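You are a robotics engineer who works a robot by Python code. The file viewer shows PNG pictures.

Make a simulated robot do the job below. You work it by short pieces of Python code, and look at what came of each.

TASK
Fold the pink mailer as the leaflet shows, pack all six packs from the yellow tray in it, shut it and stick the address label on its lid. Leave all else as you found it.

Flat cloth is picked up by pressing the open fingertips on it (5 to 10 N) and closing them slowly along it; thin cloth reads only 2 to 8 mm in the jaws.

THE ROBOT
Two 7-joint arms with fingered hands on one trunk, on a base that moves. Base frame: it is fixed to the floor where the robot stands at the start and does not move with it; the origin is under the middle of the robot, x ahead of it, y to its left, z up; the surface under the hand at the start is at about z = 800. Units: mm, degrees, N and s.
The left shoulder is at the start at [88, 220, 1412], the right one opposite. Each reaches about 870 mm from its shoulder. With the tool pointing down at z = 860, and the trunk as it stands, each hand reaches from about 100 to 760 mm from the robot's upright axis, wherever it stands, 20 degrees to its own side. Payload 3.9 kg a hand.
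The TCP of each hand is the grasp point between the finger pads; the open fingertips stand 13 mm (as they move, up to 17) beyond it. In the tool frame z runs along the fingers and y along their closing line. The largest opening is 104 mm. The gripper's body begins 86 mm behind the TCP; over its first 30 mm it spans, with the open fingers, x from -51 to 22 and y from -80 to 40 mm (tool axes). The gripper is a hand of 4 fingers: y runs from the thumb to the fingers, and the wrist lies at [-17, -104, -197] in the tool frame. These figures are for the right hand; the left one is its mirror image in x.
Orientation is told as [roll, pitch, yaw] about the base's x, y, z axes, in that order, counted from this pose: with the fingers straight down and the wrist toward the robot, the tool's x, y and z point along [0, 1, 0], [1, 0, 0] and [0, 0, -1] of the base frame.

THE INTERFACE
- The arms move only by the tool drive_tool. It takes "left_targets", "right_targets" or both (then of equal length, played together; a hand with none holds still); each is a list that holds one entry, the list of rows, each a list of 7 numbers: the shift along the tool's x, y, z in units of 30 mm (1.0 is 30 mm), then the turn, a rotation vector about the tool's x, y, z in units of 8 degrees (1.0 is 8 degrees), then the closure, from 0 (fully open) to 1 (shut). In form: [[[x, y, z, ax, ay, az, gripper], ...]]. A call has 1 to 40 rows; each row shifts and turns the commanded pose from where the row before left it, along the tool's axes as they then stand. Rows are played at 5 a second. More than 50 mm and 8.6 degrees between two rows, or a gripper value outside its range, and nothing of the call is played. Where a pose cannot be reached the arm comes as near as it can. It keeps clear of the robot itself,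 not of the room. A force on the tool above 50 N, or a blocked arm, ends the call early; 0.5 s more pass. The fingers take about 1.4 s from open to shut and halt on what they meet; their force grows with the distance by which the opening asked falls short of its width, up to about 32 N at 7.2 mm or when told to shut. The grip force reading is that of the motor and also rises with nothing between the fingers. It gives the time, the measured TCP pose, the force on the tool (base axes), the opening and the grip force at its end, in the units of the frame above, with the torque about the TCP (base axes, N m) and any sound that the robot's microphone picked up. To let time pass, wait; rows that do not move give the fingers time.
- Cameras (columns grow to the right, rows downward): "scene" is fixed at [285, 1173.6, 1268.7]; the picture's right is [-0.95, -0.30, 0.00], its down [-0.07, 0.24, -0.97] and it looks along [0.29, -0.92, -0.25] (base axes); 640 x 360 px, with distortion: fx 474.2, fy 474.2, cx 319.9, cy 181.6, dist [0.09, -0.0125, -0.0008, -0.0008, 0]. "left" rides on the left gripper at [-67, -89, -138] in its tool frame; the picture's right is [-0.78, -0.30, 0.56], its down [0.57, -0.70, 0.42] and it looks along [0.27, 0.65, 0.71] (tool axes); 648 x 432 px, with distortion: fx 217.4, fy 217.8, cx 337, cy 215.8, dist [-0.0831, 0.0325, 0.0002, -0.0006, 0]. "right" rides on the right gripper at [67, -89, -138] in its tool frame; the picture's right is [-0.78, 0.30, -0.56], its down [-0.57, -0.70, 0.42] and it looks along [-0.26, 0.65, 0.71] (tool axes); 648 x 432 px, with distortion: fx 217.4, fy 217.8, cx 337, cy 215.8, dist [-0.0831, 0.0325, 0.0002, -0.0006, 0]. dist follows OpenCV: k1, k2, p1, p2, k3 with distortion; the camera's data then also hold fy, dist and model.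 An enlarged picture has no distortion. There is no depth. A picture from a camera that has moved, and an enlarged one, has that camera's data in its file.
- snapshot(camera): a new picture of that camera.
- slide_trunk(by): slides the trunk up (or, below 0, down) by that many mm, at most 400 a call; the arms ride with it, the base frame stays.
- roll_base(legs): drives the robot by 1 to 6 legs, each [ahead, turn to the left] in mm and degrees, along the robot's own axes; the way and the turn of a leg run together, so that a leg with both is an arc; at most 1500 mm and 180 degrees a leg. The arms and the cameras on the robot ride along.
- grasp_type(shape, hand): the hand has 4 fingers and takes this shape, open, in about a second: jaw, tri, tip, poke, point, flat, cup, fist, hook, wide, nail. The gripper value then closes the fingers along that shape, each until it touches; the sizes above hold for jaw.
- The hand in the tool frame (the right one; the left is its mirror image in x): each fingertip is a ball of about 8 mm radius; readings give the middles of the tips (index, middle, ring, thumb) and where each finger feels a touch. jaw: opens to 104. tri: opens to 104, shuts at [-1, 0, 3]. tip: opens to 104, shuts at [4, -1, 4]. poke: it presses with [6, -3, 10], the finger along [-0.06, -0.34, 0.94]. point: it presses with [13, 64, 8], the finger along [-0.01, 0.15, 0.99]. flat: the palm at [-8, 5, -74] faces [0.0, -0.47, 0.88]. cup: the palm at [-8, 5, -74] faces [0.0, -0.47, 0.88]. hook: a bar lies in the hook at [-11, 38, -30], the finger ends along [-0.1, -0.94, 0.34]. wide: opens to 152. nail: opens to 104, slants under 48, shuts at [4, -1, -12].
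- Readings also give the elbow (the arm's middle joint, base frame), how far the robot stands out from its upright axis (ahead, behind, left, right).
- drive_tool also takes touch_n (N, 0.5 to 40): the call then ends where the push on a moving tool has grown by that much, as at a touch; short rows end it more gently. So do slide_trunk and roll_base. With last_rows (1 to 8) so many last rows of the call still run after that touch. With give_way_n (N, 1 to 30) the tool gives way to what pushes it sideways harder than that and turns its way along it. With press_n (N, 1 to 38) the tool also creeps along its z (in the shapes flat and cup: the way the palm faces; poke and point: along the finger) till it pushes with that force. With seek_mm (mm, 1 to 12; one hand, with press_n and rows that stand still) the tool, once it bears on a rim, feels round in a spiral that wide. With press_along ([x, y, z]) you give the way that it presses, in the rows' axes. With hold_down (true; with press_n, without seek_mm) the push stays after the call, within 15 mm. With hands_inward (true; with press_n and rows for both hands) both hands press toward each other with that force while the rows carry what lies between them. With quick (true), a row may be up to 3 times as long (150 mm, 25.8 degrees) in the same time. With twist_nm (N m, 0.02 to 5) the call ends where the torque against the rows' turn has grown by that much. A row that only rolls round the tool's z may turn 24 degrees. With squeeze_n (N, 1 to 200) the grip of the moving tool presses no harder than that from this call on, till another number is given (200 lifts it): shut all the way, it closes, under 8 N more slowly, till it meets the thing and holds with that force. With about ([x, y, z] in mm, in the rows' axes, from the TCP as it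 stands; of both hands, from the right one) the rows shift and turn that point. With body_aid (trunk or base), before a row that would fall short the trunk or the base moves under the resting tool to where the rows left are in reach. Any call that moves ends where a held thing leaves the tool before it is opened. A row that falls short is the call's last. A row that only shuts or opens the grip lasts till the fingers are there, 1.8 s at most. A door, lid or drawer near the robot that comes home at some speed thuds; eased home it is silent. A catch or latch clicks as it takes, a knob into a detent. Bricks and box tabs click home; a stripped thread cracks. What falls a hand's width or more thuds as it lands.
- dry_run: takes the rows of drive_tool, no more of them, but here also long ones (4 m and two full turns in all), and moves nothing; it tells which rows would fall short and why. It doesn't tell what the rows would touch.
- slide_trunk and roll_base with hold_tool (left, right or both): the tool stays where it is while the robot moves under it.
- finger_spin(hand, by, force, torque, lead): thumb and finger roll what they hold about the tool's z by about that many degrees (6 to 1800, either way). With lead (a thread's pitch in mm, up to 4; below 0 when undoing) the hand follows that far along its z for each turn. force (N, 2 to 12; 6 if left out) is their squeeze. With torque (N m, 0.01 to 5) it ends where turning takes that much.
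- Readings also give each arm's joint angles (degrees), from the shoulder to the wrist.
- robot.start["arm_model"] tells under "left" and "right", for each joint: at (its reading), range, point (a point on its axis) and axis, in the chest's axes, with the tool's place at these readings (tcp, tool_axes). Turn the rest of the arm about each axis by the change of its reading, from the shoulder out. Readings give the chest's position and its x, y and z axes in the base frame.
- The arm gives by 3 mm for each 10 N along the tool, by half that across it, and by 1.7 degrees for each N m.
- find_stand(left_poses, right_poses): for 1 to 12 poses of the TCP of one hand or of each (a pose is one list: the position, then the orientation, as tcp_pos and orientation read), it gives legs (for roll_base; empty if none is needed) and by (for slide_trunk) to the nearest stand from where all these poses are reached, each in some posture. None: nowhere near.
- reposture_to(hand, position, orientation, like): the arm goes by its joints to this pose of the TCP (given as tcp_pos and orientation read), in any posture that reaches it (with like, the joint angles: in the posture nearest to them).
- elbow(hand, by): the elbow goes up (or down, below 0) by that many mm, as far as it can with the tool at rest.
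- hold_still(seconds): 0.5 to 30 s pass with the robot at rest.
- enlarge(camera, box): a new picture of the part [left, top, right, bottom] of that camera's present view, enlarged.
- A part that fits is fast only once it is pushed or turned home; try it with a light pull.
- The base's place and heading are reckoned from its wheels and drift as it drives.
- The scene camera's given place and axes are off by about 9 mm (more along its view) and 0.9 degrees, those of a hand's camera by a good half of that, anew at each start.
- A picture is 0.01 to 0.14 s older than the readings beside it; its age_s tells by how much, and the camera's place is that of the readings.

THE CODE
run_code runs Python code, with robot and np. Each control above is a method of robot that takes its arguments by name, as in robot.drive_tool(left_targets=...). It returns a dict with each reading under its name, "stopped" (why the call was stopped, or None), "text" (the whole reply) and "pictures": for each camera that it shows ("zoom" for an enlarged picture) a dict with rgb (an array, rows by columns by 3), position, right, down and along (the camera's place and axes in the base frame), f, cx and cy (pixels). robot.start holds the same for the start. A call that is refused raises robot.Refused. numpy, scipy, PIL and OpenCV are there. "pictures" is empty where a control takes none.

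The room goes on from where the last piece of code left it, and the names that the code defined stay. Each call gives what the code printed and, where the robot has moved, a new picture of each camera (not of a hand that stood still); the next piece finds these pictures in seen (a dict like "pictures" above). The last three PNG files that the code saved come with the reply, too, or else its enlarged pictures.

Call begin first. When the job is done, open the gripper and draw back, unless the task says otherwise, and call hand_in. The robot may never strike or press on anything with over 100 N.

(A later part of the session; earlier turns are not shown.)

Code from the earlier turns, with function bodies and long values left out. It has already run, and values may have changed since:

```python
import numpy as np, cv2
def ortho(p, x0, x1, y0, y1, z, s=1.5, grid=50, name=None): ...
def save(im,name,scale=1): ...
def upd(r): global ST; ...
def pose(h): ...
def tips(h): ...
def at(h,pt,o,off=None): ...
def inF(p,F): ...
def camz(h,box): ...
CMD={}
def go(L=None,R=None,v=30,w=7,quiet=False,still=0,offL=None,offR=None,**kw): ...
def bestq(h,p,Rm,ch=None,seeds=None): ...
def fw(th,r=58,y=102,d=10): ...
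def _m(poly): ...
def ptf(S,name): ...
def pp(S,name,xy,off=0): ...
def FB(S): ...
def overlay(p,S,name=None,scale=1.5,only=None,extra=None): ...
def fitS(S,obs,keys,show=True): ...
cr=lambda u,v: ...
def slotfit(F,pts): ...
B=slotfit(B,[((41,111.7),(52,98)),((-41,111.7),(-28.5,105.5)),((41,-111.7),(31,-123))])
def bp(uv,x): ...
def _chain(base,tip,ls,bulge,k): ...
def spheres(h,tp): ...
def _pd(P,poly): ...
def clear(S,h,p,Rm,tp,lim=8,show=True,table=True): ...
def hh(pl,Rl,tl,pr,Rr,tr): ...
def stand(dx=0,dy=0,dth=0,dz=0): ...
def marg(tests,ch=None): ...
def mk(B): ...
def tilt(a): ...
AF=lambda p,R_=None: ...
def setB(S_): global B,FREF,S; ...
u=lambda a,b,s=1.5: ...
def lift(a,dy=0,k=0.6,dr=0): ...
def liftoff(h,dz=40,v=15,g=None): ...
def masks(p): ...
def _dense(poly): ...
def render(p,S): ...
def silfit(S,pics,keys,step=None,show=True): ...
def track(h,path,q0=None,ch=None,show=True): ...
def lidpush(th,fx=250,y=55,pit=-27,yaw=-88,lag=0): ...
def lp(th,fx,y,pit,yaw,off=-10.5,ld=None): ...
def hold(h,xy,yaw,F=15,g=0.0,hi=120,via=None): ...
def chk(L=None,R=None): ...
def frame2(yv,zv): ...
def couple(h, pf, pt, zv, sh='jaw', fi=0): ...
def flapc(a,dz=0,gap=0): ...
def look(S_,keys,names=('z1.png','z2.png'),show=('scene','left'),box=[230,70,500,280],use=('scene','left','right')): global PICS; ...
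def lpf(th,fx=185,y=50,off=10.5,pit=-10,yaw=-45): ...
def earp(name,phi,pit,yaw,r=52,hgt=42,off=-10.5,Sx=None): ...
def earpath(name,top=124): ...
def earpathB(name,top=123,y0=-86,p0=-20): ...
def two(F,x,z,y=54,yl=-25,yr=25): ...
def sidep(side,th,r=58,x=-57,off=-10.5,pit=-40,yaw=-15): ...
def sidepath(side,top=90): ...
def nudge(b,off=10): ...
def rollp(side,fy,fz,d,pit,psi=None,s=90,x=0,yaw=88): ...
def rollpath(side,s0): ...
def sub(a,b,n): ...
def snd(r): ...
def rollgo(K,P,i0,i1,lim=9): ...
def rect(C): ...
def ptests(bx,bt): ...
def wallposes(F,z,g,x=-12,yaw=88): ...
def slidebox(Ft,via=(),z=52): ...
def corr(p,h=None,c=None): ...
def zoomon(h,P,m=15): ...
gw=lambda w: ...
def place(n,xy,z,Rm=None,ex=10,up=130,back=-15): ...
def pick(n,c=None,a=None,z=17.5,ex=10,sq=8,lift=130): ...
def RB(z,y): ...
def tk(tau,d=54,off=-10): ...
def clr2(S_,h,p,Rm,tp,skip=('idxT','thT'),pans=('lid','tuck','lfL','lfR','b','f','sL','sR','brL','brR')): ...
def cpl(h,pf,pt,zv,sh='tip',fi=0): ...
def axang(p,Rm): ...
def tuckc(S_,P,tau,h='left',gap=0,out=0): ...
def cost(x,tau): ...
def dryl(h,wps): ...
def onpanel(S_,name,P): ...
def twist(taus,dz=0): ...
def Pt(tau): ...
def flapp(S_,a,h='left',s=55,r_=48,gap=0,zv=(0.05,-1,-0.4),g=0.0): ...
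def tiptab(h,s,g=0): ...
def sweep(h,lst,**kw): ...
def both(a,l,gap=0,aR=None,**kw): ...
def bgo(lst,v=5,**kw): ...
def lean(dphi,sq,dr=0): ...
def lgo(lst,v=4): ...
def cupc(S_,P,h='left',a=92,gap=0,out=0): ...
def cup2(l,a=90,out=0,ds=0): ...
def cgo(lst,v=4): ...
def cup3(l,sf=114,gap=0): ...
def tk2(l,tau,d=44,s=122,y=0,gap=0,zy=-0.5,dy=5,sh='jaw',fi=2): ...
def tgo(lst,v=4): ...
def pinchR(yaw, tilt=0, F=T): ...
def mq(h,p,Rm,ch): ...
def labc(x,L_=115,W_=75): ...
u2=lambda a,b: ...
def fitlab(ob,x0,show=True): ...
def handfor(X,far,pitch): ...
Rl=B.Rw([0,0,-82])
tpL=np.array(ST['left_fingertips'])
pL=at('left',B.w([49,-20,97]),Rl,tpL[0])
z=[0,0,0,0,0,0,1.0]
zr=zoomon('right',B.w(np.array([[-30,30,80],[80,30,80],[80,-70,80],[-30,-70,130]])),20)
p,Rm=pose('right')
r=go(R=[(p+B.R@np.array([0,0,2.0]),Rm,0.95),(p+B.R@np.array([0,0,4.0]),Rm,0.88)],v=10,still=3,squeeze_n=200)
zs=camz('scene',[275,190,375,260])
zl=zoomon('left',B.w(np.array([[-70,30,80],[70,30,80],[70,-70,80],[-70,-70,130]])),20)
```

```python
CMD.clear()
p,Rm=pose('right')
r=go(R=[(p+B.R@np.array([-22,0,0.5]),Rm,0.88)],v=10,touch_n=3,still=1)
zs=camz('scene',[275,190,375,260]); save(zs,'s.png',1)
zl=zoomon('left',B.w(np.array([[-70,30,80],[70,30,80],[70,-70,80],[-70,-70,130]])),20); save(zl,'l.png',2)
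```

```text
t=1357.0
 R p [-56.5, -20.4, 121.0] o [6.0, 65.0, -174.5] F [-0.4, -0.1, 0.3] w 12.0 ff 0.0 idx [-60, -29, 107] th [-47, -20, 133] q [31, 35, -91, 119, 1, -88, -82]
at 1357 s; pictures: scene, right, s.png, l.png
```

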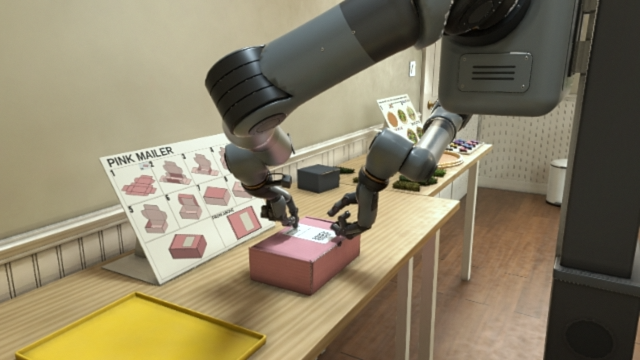

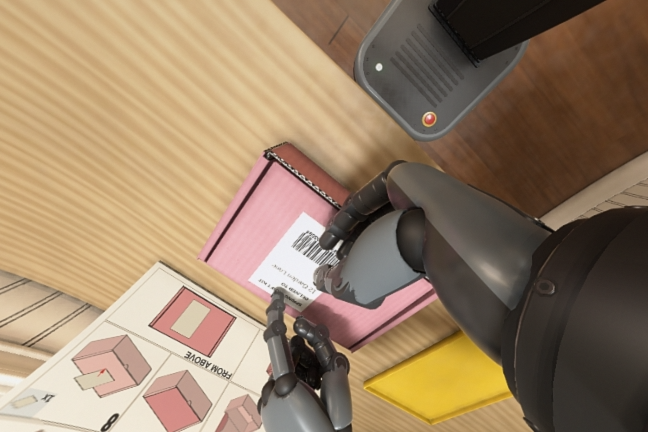

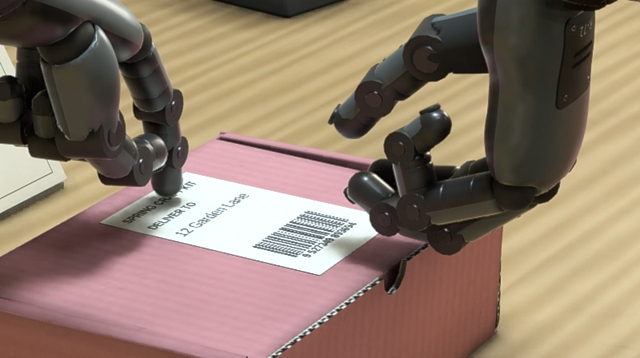

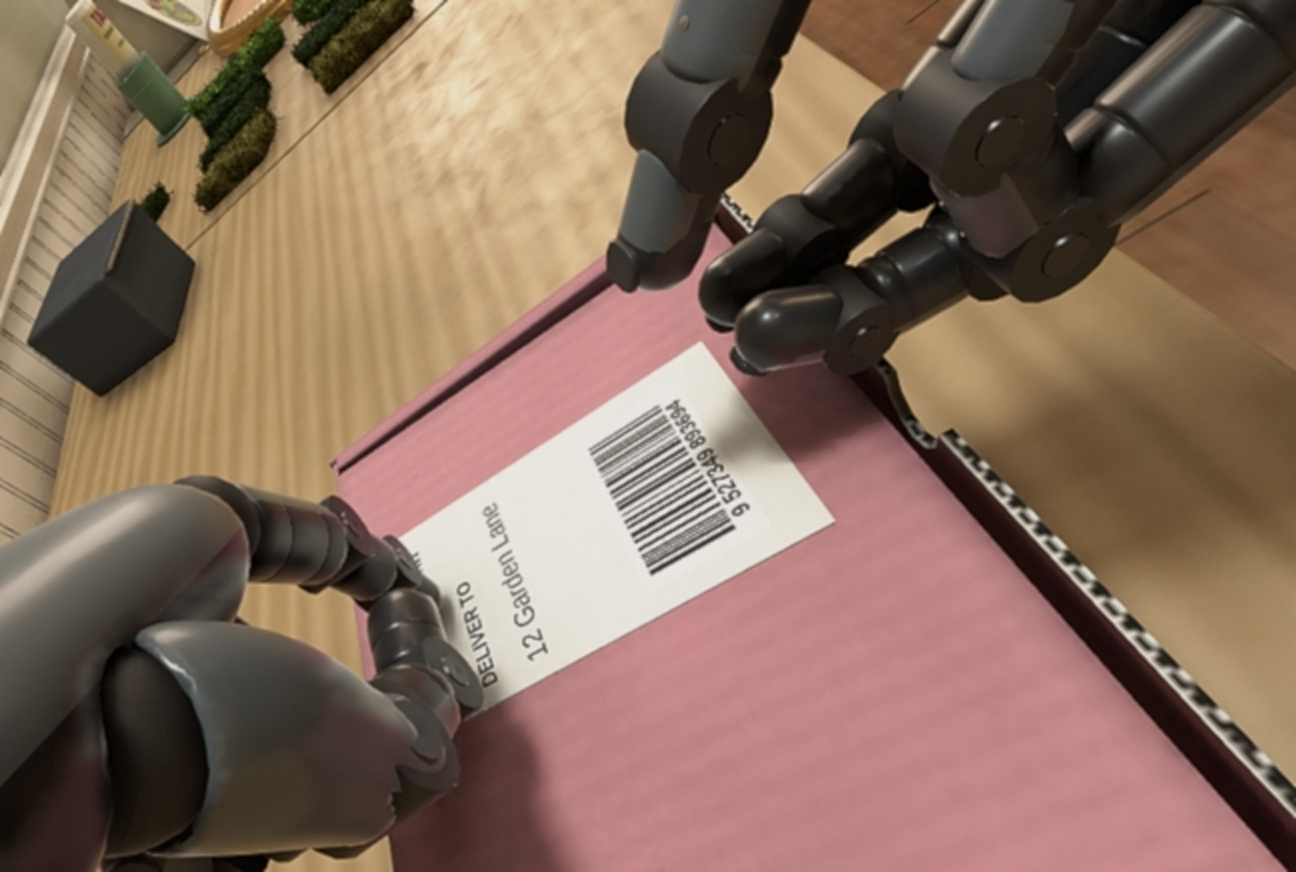

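```python
CMD.clear()
p,Rm=pose('right')
r=go(R=[(p+B.R@np.array([-5,0,20]),Rm,0.88),(p+B.R@np.array([-10,-60,70]),Rm,0.88)],v=50,still=1)
CMD.clear()
p,Rm=pose('left')
r=go(L=[(p+np.array([0,0,10]),Rm,None),(p+B.R@np.array([25,0,60]),Rm,None)],v=40,still=1)
pts=B.w(np.array([[-85,125,76],[85,125,76],[85,-125,76],[-85,-125,76]]))
zr=zoomon('right',pts,10); zl=zoomon('left',pts,10)
ortho(inF(zl,B),-100,100,-140,140,76,4,20,'ol.png')
ortho(inF(zr,B),-100,100,-140,140,76,4,20,'or.png')
zs=camz('scene',[240,180,380,305]); save(zs,'s.png',1)
```

```text
t=1358.4
 R p [-67.7, -81.5, 190.9] o [6.0, 65.0, -174.5] F [-0.6, 0.3, -0.6] w 12.0 ff 0.0 idx [-71, -90, 177] th [-58, -81, 203] q [30, 50, -87, 138, 3, -92, -85]
  * left_touch: [[-12.6, 63.1, 6.6], -, -, -]
t=1359.6
 L p [77.7, 44.4, 145.0] o [0.1, 0.0, -82.0] F [-0.6, -0.0, 0.2] w 0.0 ff 0.0 idx [73, -20, 145] th [64, 12, 171] q [53, 49, -74, 100, 84, -41, -28]
at 1360 s; pictures: scene, right, left, ol.png, or.png, s.png
```

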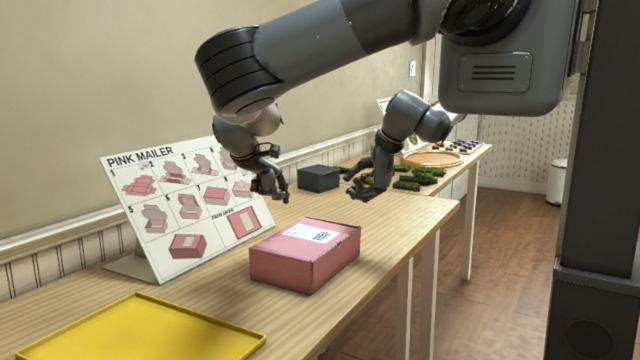

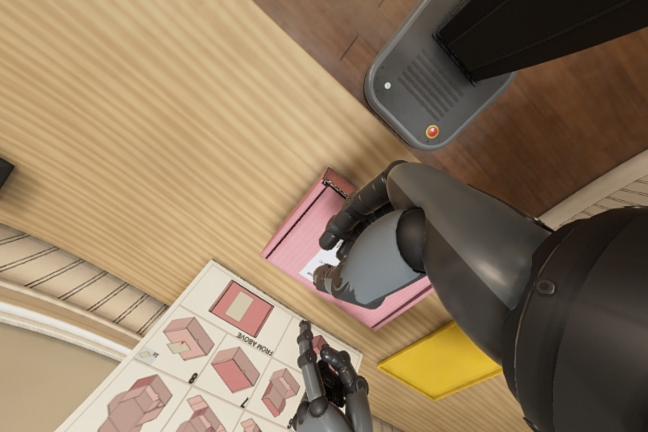

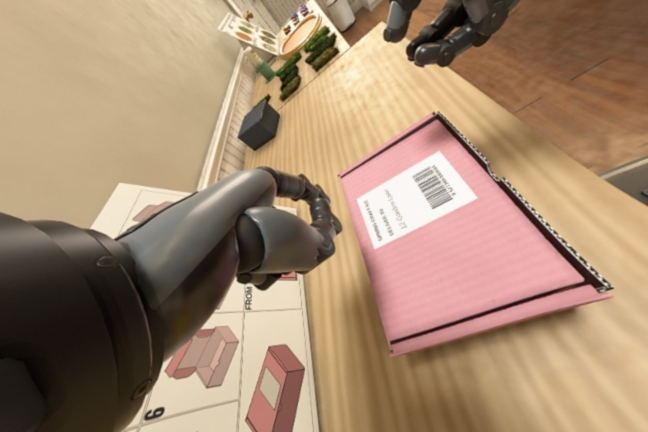

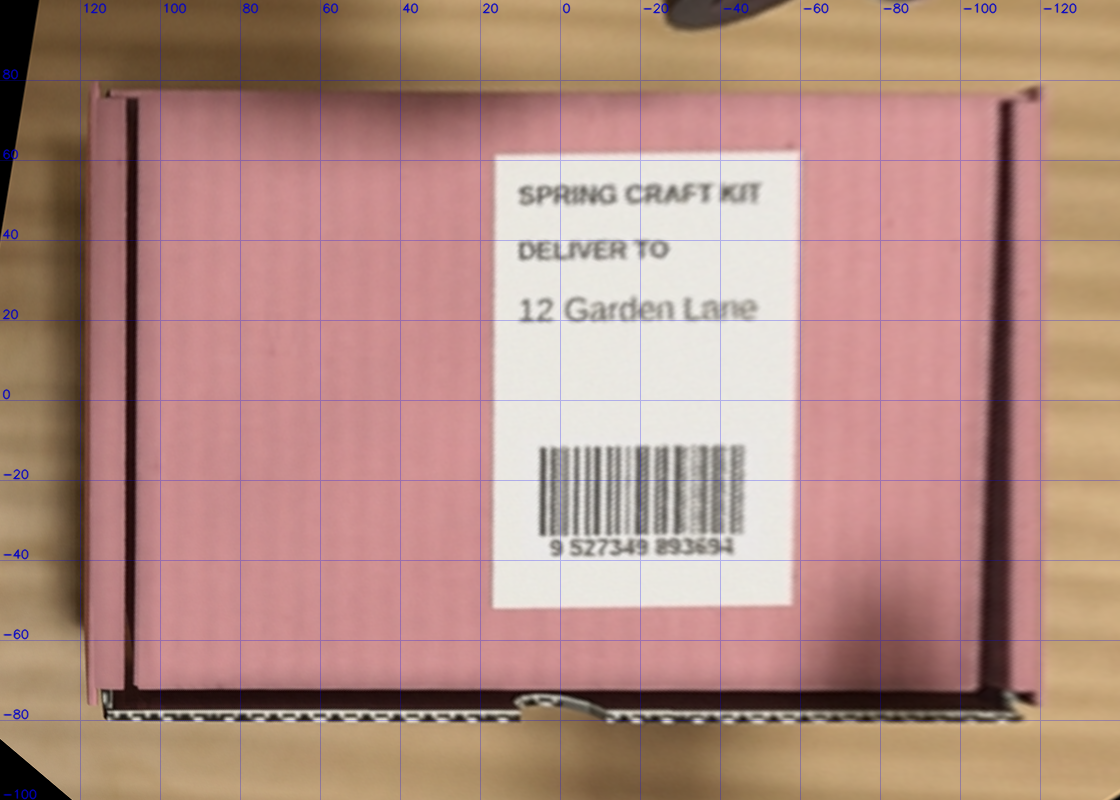

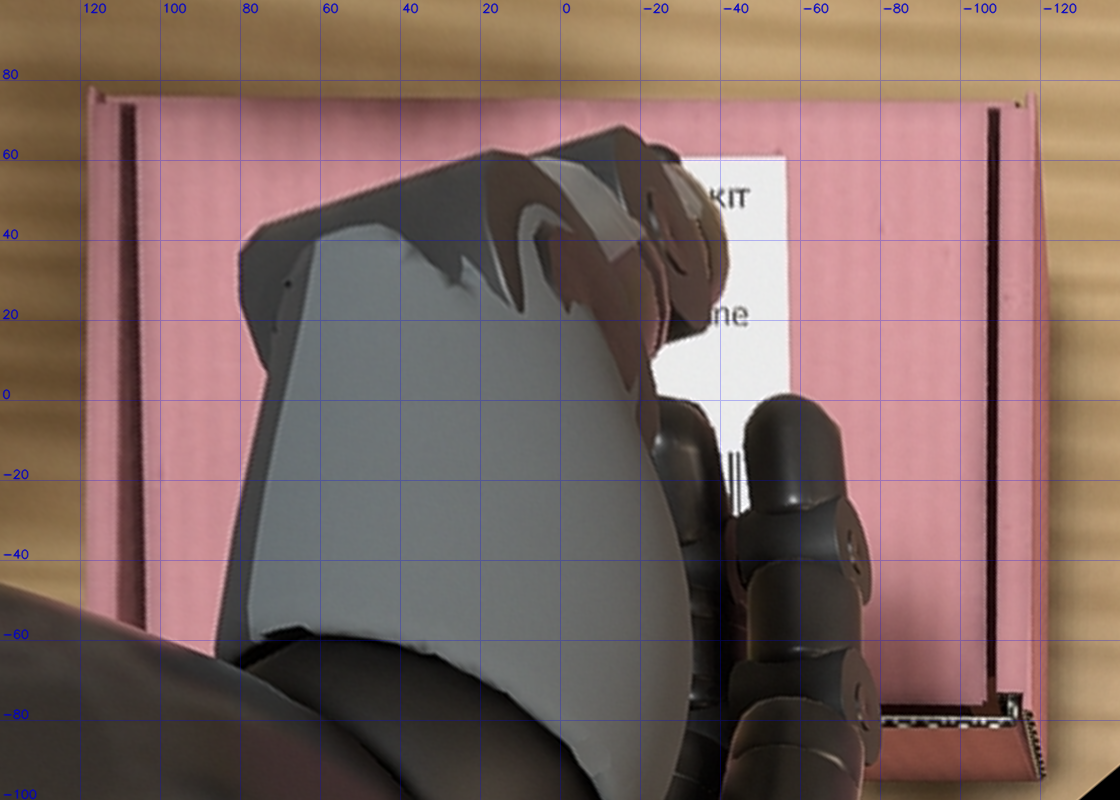

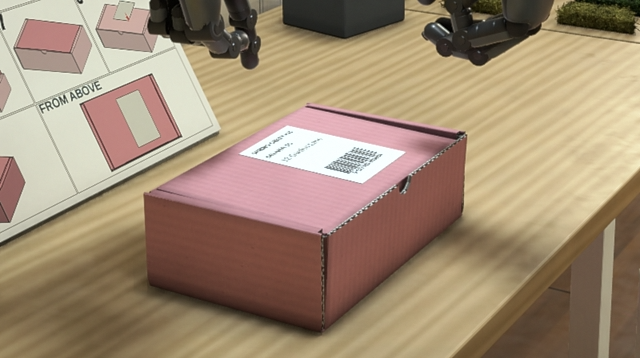

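```python
CMD.clear()
tp=np.array(robot.hold_still(seconds=0.5)['left_fingertips'][0]); print(tp)
a=at('left',B.w([4.5,-20.5,125]),Rl,tp); b=at('left',B.w([4.5,-20.5,90]),Rl,tp)
chk(L=[(a[0],a[1],None),(b[0],b[1],None)])
r=go(L=[(a[0],a[1],None)],v=60,still=1)
r=go(L=[(b[0],b[1],None)],v=25,touch_n=2,still=1)
CMD.clear()
z=[0,0,0,0,0,0,1.0]
r=robot.drive_tool(left_targets=[[z]*5],press_n=1.5,press_along=[0,0,1]); upd(r)
print(r['left_mean force'],B.l(tips('left')[0]))
p,Rm=pose('left')
d=Rm.T@(B.R@np.array([-0.8,0,0]))/30
r=robot.drive_tool(left_targets=[[[d[0],d[1],0,0,0,0,1.0]]*5+[z]*3],press_n=1.5,press_along=[0,0,1]); upd(r)
print(B.R.T@np.array(r['left_mean force']),B.l(tips('left')[0]))
CMD.clear()
p,Rm=pose('left')
r=go(L=[(p+np.array([0,0,10]),Rm,None),(np.array(at('left',B.w([73,-20,145]),Rl,tp)[0]),Rm,None)],v=50,still=1)
zl=zoomon('left',pts,10)
ortho(inF(zl,B),-100,100,-140,140,76,4,20,'ol.png')
```

```text
[-13.6  63.2  -0.3]
t=1361.1
 L p [9.2, 43.6, 124.5] o [0.1, 0.0, -82.0] F [0.0, -0.2, 0.3] w 0.0 ff 0.0 idx [5, -21, 125] th [-4, 11, 151] q [47, 54, -78, 112, 69, -36, -16]
t=1362.9
 L p [9.6, 43.4, 88.3] o [0.0, 0.0, -82.0] F [-0.9, 0.6, -0.2] w 0.0 ff 0.0 idx [5, -21, 89] th [-4, 11, 115] q [45, 51, -80, 107, 68, -34, -19]
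[0.35, -0.06, -0.04] [  5.73569537 -20.21895723  86.1       ]
[ 0.20592384 -0.00976593  1.04      ] [  0.81171337 -19.90263807  82.20925695]
t=1367.8
 L p [78.9, 45.0, 146.1] o [0.0, -0.1, -82.0] F [-0.1, -0.7, 0.3] w 96.2 ff 0.1 idx [74, -19, 147] th [66, 13, 172] q [53, 49, -74, 100, 84, -40, -28]
at 1368 s; pictures: scene, left, ol.png
```

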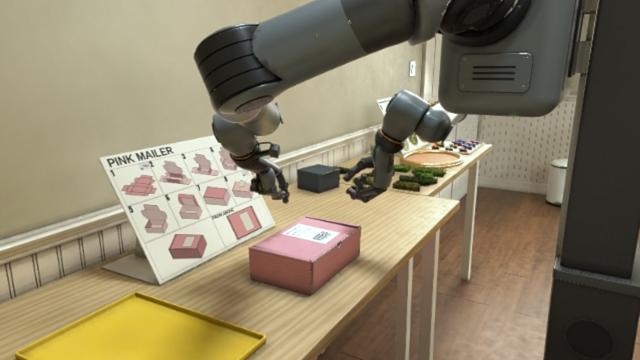

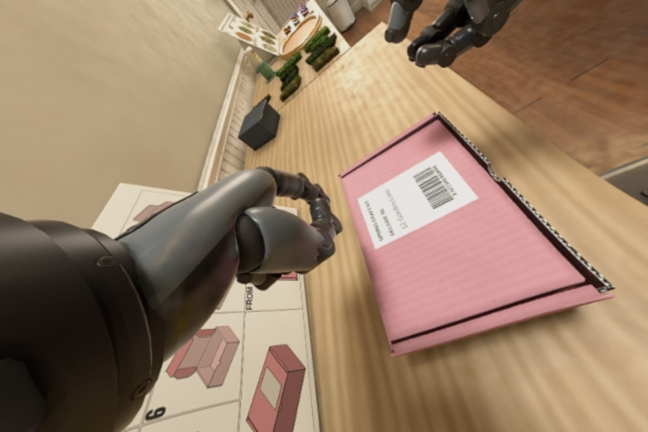

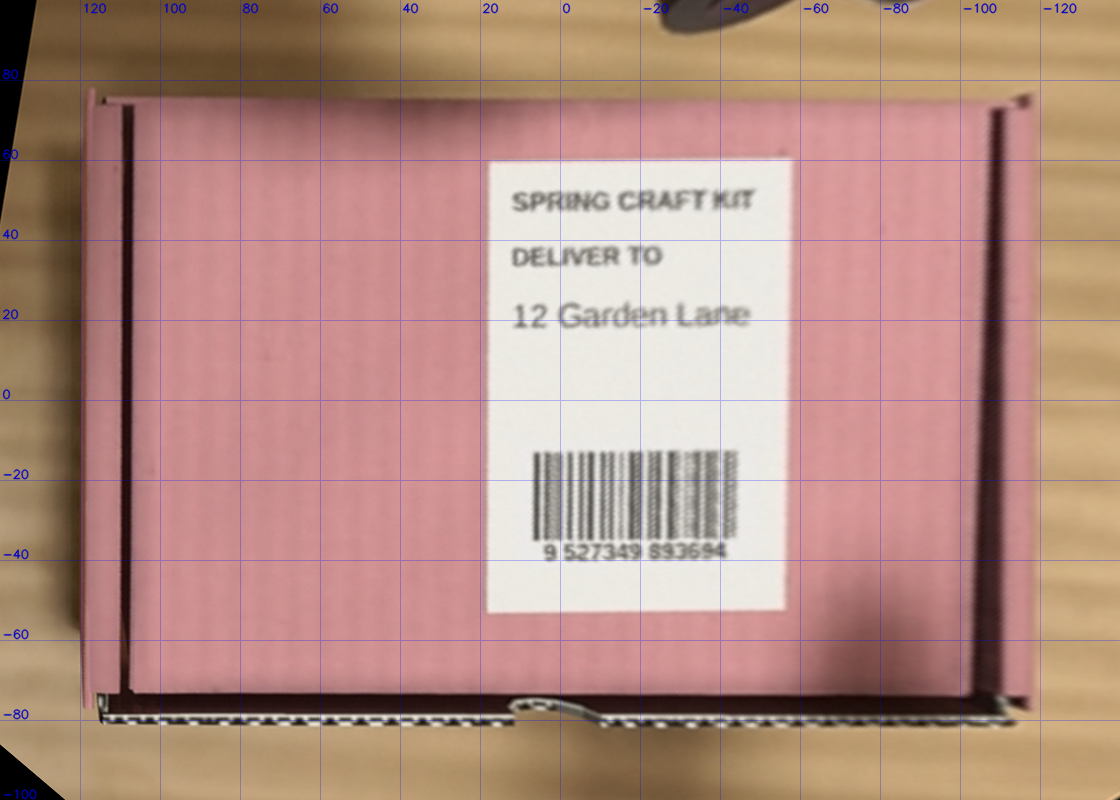

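```python
CMD.clear()
tp=np.array([-12.9,63.0,0.0])
a=at('left',B.w([5,-20.5,110]),Rl,tp); b=at('left',B.w([5,-20.5,84]),Rl,tp)
r=go(L=[(a[0],a[1],1.0)],v=60,still=1)
r=go(L=[(b[0],b[1],1.0)],v=25,touch_n=2,still=1)
CMD.clear()
z=[0,0,0,0,0,0,1.0]
r=robot.drive_tool(left_targets=[[z]*10],press_n=2,press_along=[0,0,1]); upd(r)
print(r['left_mean force'],B.l(tips('left')[0]),r.get('left_touch'))
p,Rm=pose('left')
d=Rm.T@(B.R@np.array([-0.7,0,0]))/30
r=robot.drive_tool(left_targets=[[[d[0],d[1],0,0,0,0,1.0]]*5+[z]*4],press_n=2,press_along=[0,0,1]); upd(r)
print(B.R.T@np.array(r['left_mean force']),B.l(tips('left')[0]),r.get('left_touch'))
CMD.clear()
p,Rm=pose('left')
r=go(L=[(p+np.array([0,0,10]),Rm,1.0),(np.array(at('left',B.w([73,-20,145]),Rl,tp)[0]),Rm,1.0)],v=50,still=1)
zl=zoomon('left',pts,10)
ortho(inF(zl,B),-100,100,-140,140,76,4,20,'ol.png')
```

```text
t=1368.8
 L p [8.6, 44.0, 110.2] o [0.0, 0.0, -82.0] F [0.3, 0.7, -0.4] w 96.2 ff 0.0 idx [4, -20, 111] th [-5, 12, 136] q [46, 53, -78, 110, 68, -35, -17]
t=1370.2
 L p [8.7, 43.8, 83.9] o [0.0, -0.1, -82.0] F [-0.1, 0.1, 0.1] w 96.2 ff 0.0 idx [4, -20, 85] th [-5, 11, 110] q [44, 50, -79, 106, 68, -33, -19]
[0.33, 0.23, 1.6] [  4.83001834 -19.20615897  81.84572753] [[-13.3, 62.7, 5.3], None, None, None]
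[0.87073967 0.08253738 2.42      ] [ 5.13981718e-03 -2.02149580e+01  8.36450270e+01] [[-12.1, 64.2, 5.5], None, None, None]
t=1375.6
 L p [76.8, 44.1, 142.4] o [-0.1, 0.3, -82.0] F [-0.1, 0.8, -0.2] w 96.1 ff 0.1 idx [73, -19, 142] th [64, 12, 169] q [53, 49, -74, 100, 84, -41, -28]
  !! left off by 2.6 mm 0.3 deg [-0.2 -0.1 -2.6]
at 1376 s; pictures: scene, left, ol.png
```

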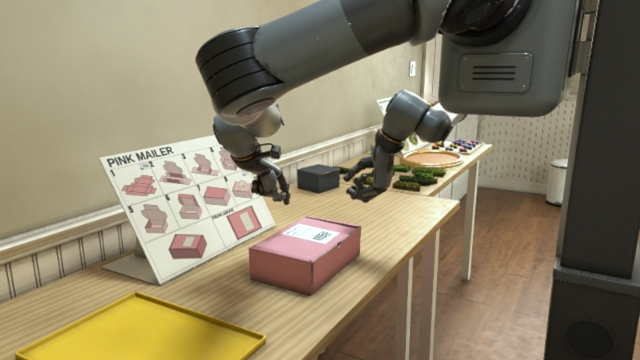

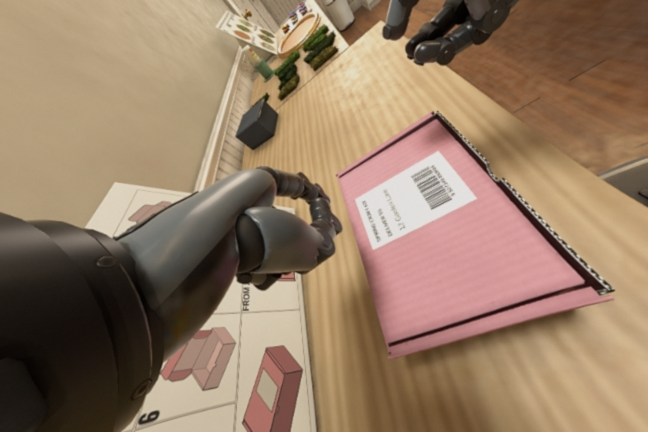

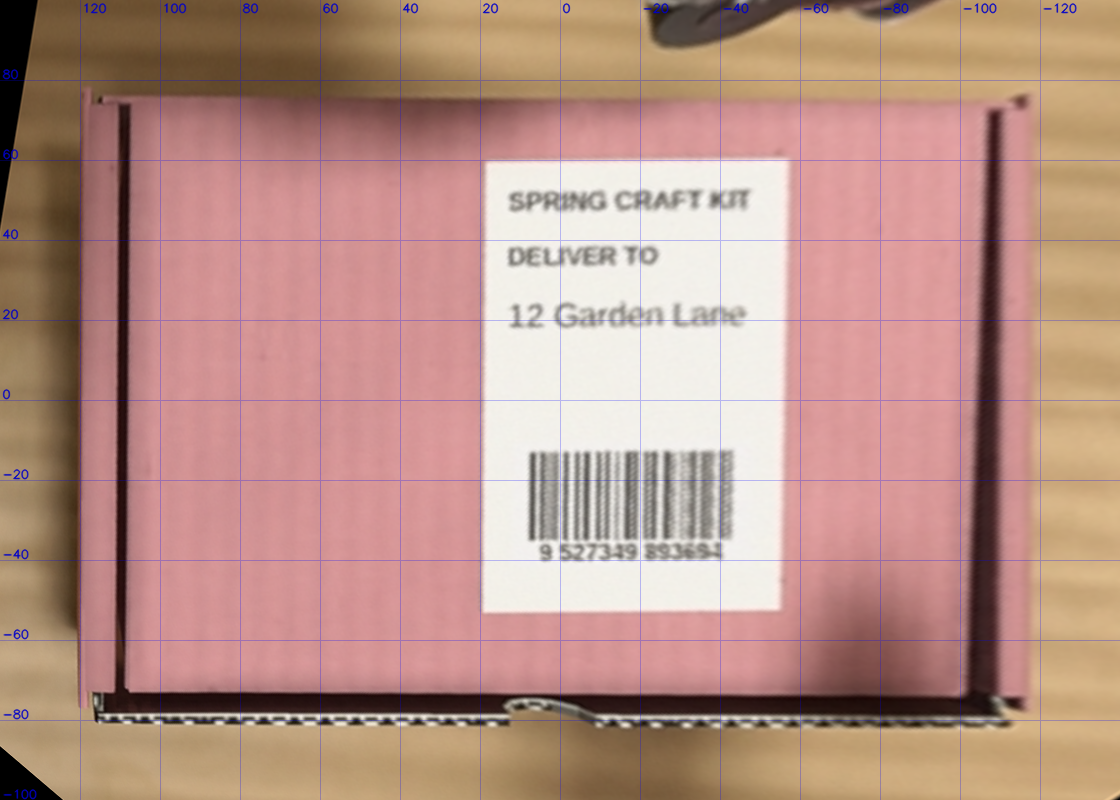

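```python
CMD.clear()
p,Rm=pose('right')
tgt=p+B.R@np.array([20,-130,40])
chk(R=[(tgt,Rm,0.88)])
r=go(R=[(tgt,Rm,0.88)],v=80,still=1)
def presslab(x,y,F=10,n=12):
    zc=82.5+0.03*(x-5)
    CMD.clear()
    p,Rm=pose('left'); zt=B.l(tips('left')[0])[2]
    a=at('left',B.w([x,y,zc+10]),Rl,tp); b=at('left',B.w([x,y,zc+0.5]),Rl,tp)
    go(L=[(a[0],a[1],1.0)],v=60,still=1,quiet=True)
    go(L=[(b[0],b[1],1.0)],v=25,touch_n=3,still=0,quiet=True)
    r=robot.drive_tool(left_targets=[[z]*n],press_n=F,press_along=[0,0,1]); upd(r)
    print((x,y),'F',r['left_ft_force'],'mean',r['left_mean force'],'tip',np.round(B.l(tips('left')[0]),1),'stop',r['stopped'],snd(r))
    CMD.clear()
    p,Rm=pose('left')
    go(L=[(p+np.array([0,0,14]),Rm,1.0)],v=40,still=0,quiet=True)
presslab(3.5,-20)
zs=camz('scene',[240,180,380,305]); save(zs,'s.png',1)
```

```text
Traceback (most recent call last):
  File "code210", line 5, in <module>
    r=go(R=[(tgt,Rm,0.88)],v=80,still=1)
Refused: row 1 steps farther than a row can; nothing moved
at 1376 s; pictures: scene
```

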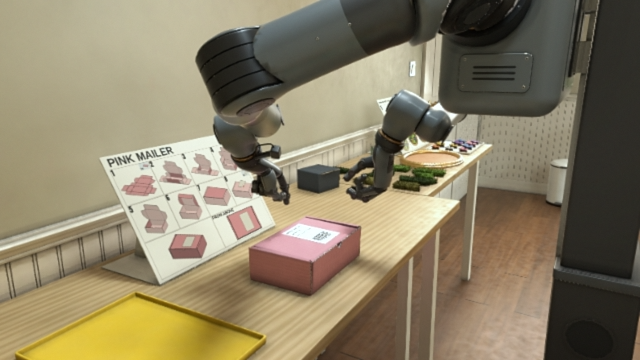

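```python
CMD.clear()
r=go(R=[(tgt,Rm,0.88)],v=25,still=1)
def presslab(x,y,F=10,n=12):
    zc=82.5+0.03*(x-5)
    CMD.clear()
    a=at('left',B.w([x,y,zc+12]),Rl,tp); b=at('left',B.w([x,y,zc+0.5]),Rl,tp)
    go(L=[(a[0],a[1],1.0)],v=20,still=1,quiet=True)
    go(L=[(b[0],b[1],1.0)],v=5,touch_n=3,still=0,quiet=True)
    r=robot.drive_tool(left_targets=[[z]*n],press_n=F,press_along=[0,0,1]); upd(r)
    print((x,y),'F',r['left_ft_force'],'mean',r['left_mean force'],'tip',np.round(B.l(tips('left')[0]),1),'stop',r['stopped'],snd(r))
    CMD.clear()
    p,Rm_=pose('left')
    go(L=[(p+np.array([0,0,15]),Rm_,1.0)],v=8,still=0,quiet=True)
presslab(3.5,-20)
zs=camz('scene',[240,180,380,305]); save(zs,'s.png',1)
```

```text
t=1377.6
 R p [-46.6, -211.2, 231.0] o [5.4, 65.1, -174.9] F [-0.1, 0.1, 0.3] w 12.0 ff 0.0 idx [-50, -220, 217] th [-37, -210, 243] q [-25, 25, -30, 144, -8, -86, -150]
(3.5, -20) F [1.1, 4.6, 10.2] mean [0.15, 3.64, 8.73] tip [  5.3 -19.5  81.9] stop None []
at 1384 s; pictures: scene, right, left, s.png
```

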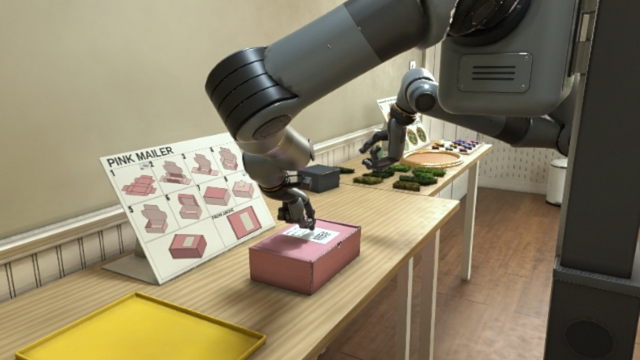

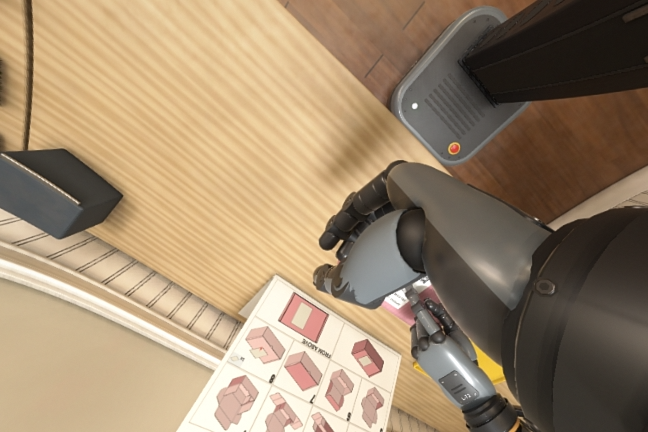

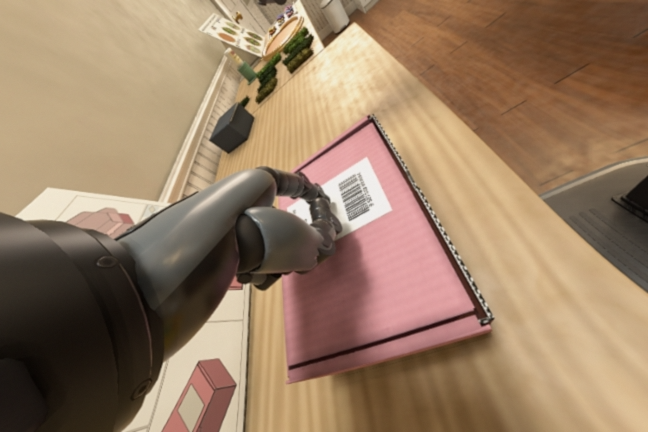

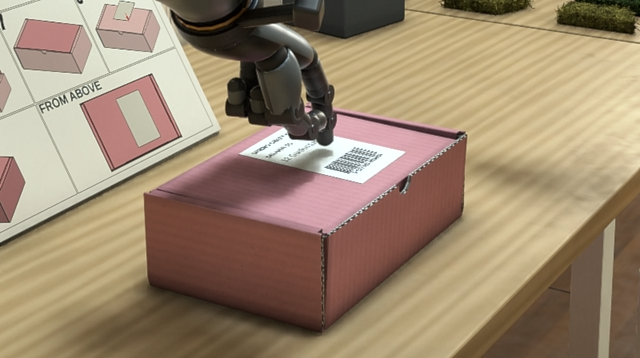

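```python
for x,y in [(30,-20),(51,-20),(51,8),(25,8),(3.5,8),(-20,8),(-44,8)]:
    a=at('left',B.w([x,y,85]),Rl,tp); chk(L=[(a[0],a[1],1.0)])
    presslab(x,y,F=9,n=10)
zs=camz('scene',[240,180,380,305]); save(zs,'s.png',1)
```

```text
(30, -20) F [0.8, 2.5, 7.1] mean [0.07, 2.74, 7.71] tip [ 30.4 -20.2  82. ] stop None []
(51, -20) F [-0.2, 2.1, 7.7] mean [0.16, 1.6, 7.41] tip [ 51.4 -21.8  83.2] stop None []
(51, 8) F [-0.8, 3.1, 7.3] mean [-0.21, 2.5, 7.24] tip [50.5  4.2 84.1] stop None []
(25, 8) F [-0.4, 2.8, 10.9] mean [0.21, 2.42, 7.82] tip [25.7  6.  83.4] stop None []
(3.5, 8) F [0.0, 3.0, 9.5] mean [-0.11, 3.1, 7.67] tip [ 4.4  6.9 81.7] stop None []
(-20, 8) F [-0.2, 2.2, 8.3] mean [0.09, 2.34, 7.63] tip [-20.2   6.6  82.3] stop None []
(-44, 8) F [0.1, 2.3, 9.3] mean [0.5, 2.69, 7.66] tip [-44.4   8.8  80.6] stop None []
at 1419 s; pictures: scene, left, s.png
```

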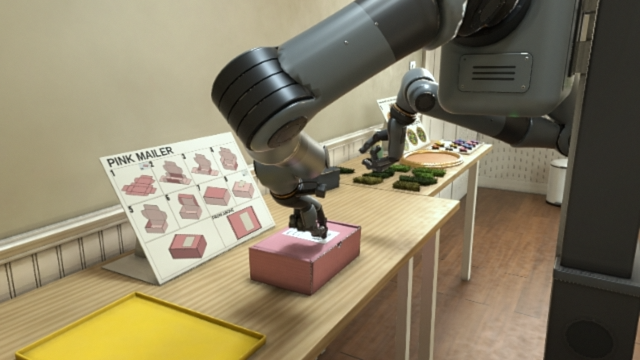

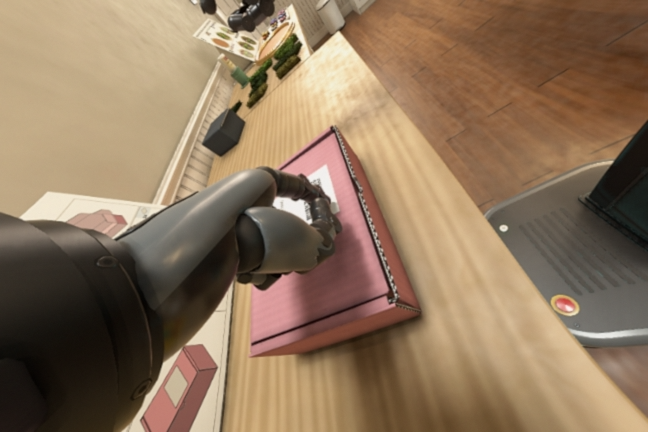

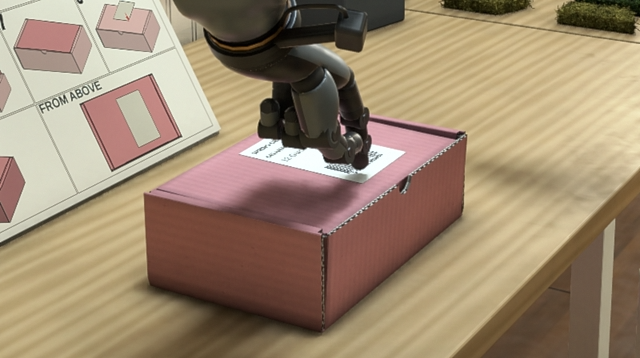

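```python
for x,y in [(-44,-20),(-20,-20),(-44,-47),(-20,-47),(3.5,-47),(27,-47),(51,-47)]:
    a=at('left',B.w([x,y,85]),Rl,tp); chk(L=[(a[0],a[1],1.0)])
    presslab(x,y,F=9,n=10)
CMD.clear()
p,Rm=pose('left')
r=go(L=[(p+np.array([0,0,20]),Rm,1.0),(np.array(at('left',B.w([73,-20,145]),Rl,tp)[0]),Rm,1.0)],v=20,still=2)
zl=zoomon('left',pts,10); save(zl,'zl.png',2)
ortho(inF(zl,B),-100,100,-140,140,76,4,20,'ol.png')
zs=camz('scene',[240,180,380,305]); save(zs,'s.png',2)
```

```text
(-44, -20) F [0.6, 2.7, 8.4] mean [0.49, 2.24, 7.48] tip [-44.7 -21.6  79.9] stop None []
(-20, -20) F [0.6, 0.9, 7.1] mean [0.32, 2.2, 7.8] tip [-18.7 -20.4  81.6] stop None []
(-44, -47) F [1.5, 2.4, 9.1] mean [0.53, 2.19, 7.39] tip [-43.7 -47.6  80.5] stop None []
(-20, -47) F [0.2, 2.5, 8.8] mean [0.14, 2.55, 7.31] tip [-19.5 -47.3  80.4] stop None []
(3.5, -47) F [0.2, 3.2, 8.5] mean [-0.01, 2.38, 7.46] tip [  4.4 -48.3  81.2] stop None []
(27, -47) F [0.0, 1.8, 9.5] mean [-0.37, 2.28, 7.73] tip [ 26.4 -46.3  81.2] stop None []
(51, -47) F [0.6, 1.4, 8.6] mean [0.05, 2.38, 7.53] tip [ 54.2 -47.1  82.1] stop None []
t=1456.0
 L p [77.0, 45.0, 144.5] o [0.1, 0.0, -82.4] F [-0.2, 0.4, -0.7] w 0.0 ff 0.0 idx [73, -20, 144] th [63, 13, 171] q [49, 48, -69, 100, 81, -44, -30]
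at 1456 s; pictures: scene, left, zl.png, ol.png, s.png
```

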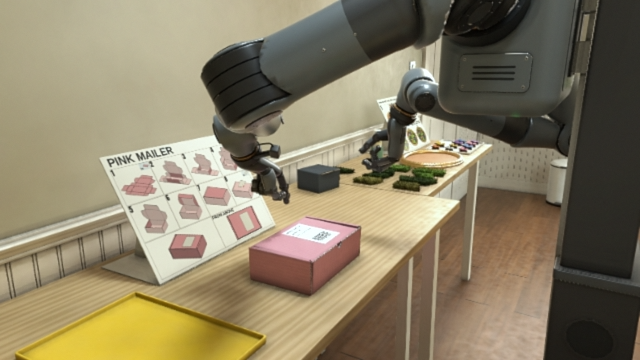

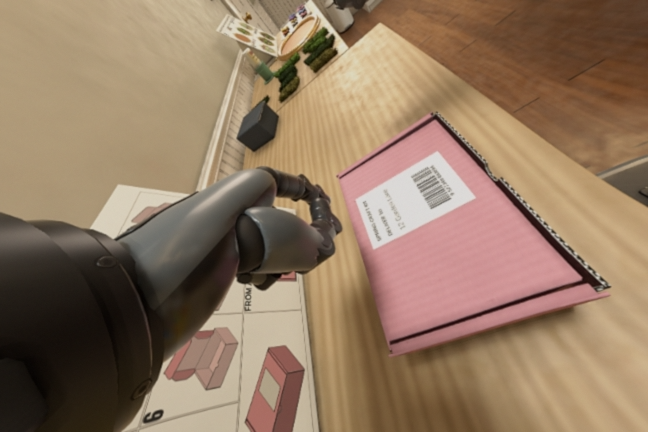

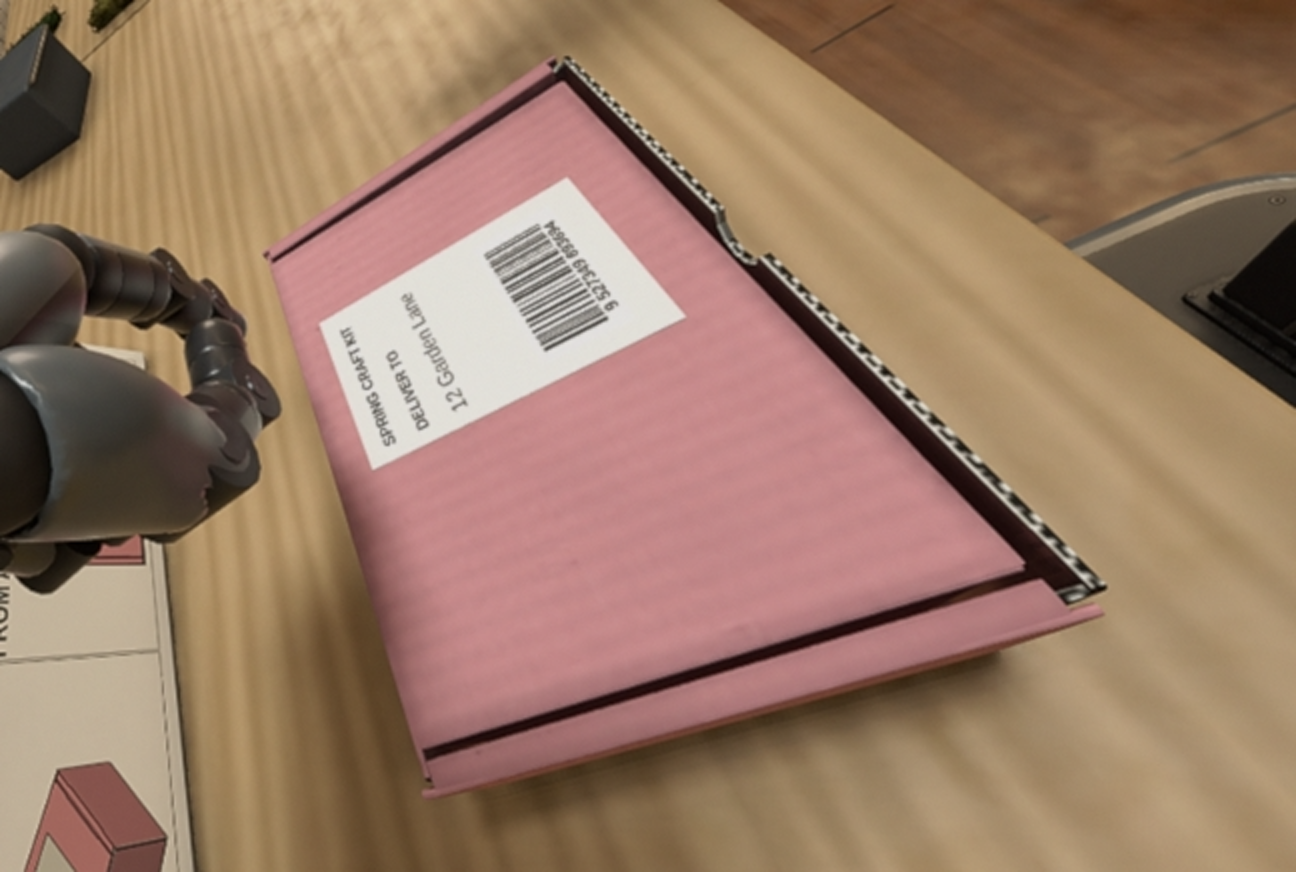

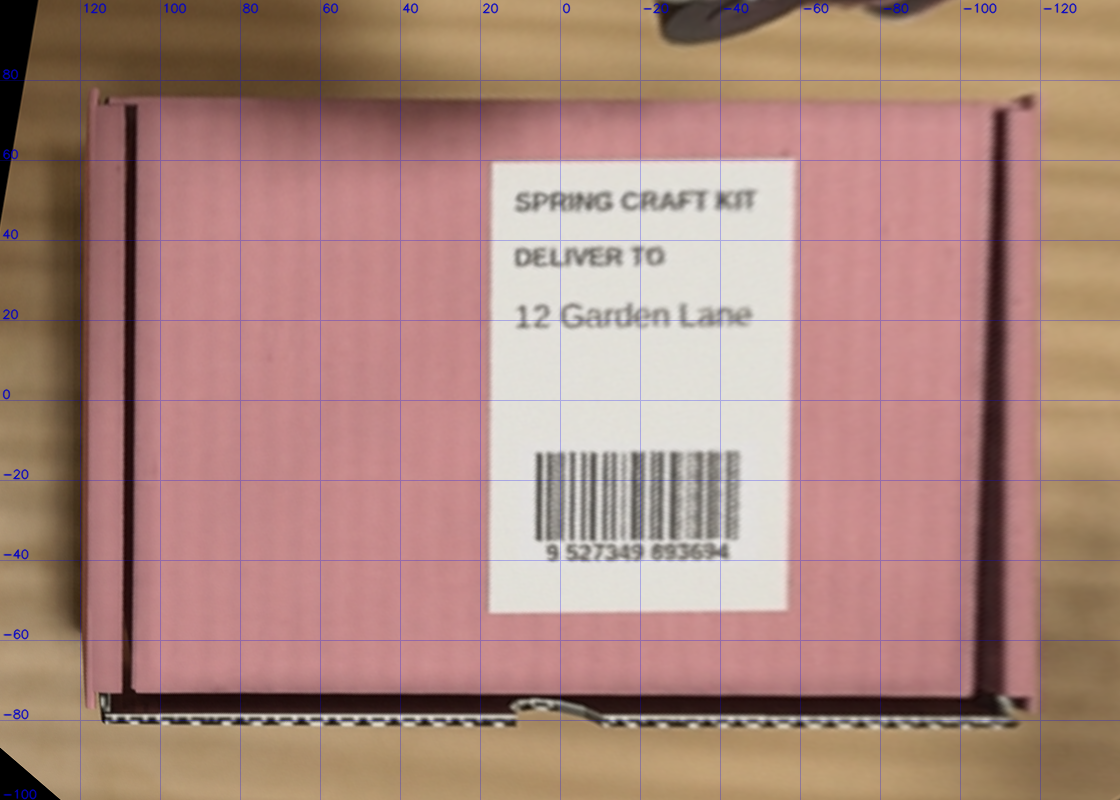

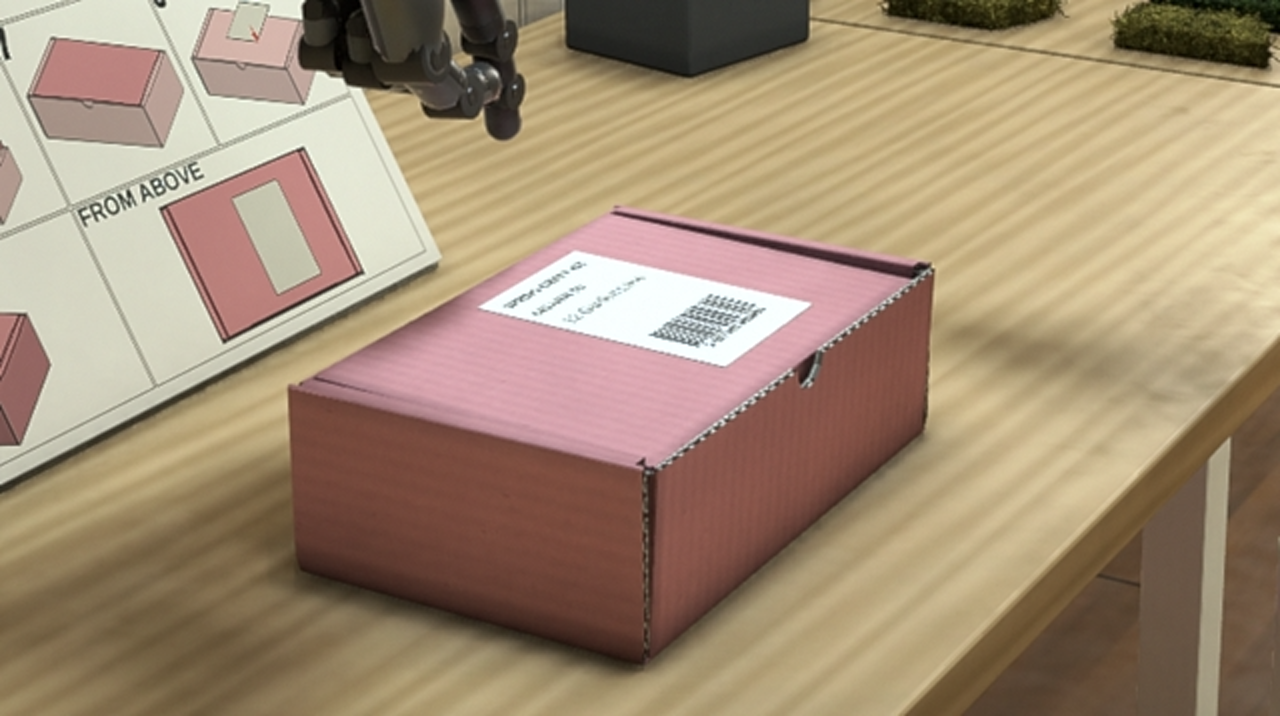

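```python
def wipe(y,x0=-42,x1=50,F=6):
    zc=82.5+0.03*(x0-5)
    CMD.clear()
    a=at('left',B.w([x0,y,zc+14]),Rl,tp); b=at('left',B.w([x0,y,zc+0.5]),Rl,tp)
    go(L=[(a[0],a[1],1.0)],v=20,still=1,quiet=True)
    go(L=[(b[0],b[1],1.0)],v=5,touch_n=3,still=0,quiet=True)
    p,Rm_=pose('left'); n=23
    d=Rm_.T@(B.R@np.array([(x1-x0)/n,0,0]))/30
    r=robot.drive_tool(left_targets=[[z]*4+[[d[0],d[1],0,0,0,0,1.0]]*n],press_n=F,press_along=[0,0,1]); upd(r)
    print(y,'F',np.round(B.R.T@np.array(r['left_ft_force']),1),'tip',np.round(B.l(tips('left')[0]),1),'stop',r['stopped'],snd(r))
    CMD.clear()
    p,Rm_=pose('left')
    go(L=[(p+np.array([0,0,20]),Rm_,1.0)],v=8,still=0,quiet=True)
CMD.clear()
a=at('left',B.w([-42,-20,120]),Rl,tp); go(L=[(a[0],a[1],1.0)],v=25,still=0,quiet=True)
wipe(-20)
zs=camz('scene',[240,180,380,305]); save(zs,'s.png',2)
```

```text
-20 F [-2.3 -0.1  5.4] tip [ 47.4 -20.8  82.9] stop None []
at 1466 s; pictures: scene, left, s.png
```

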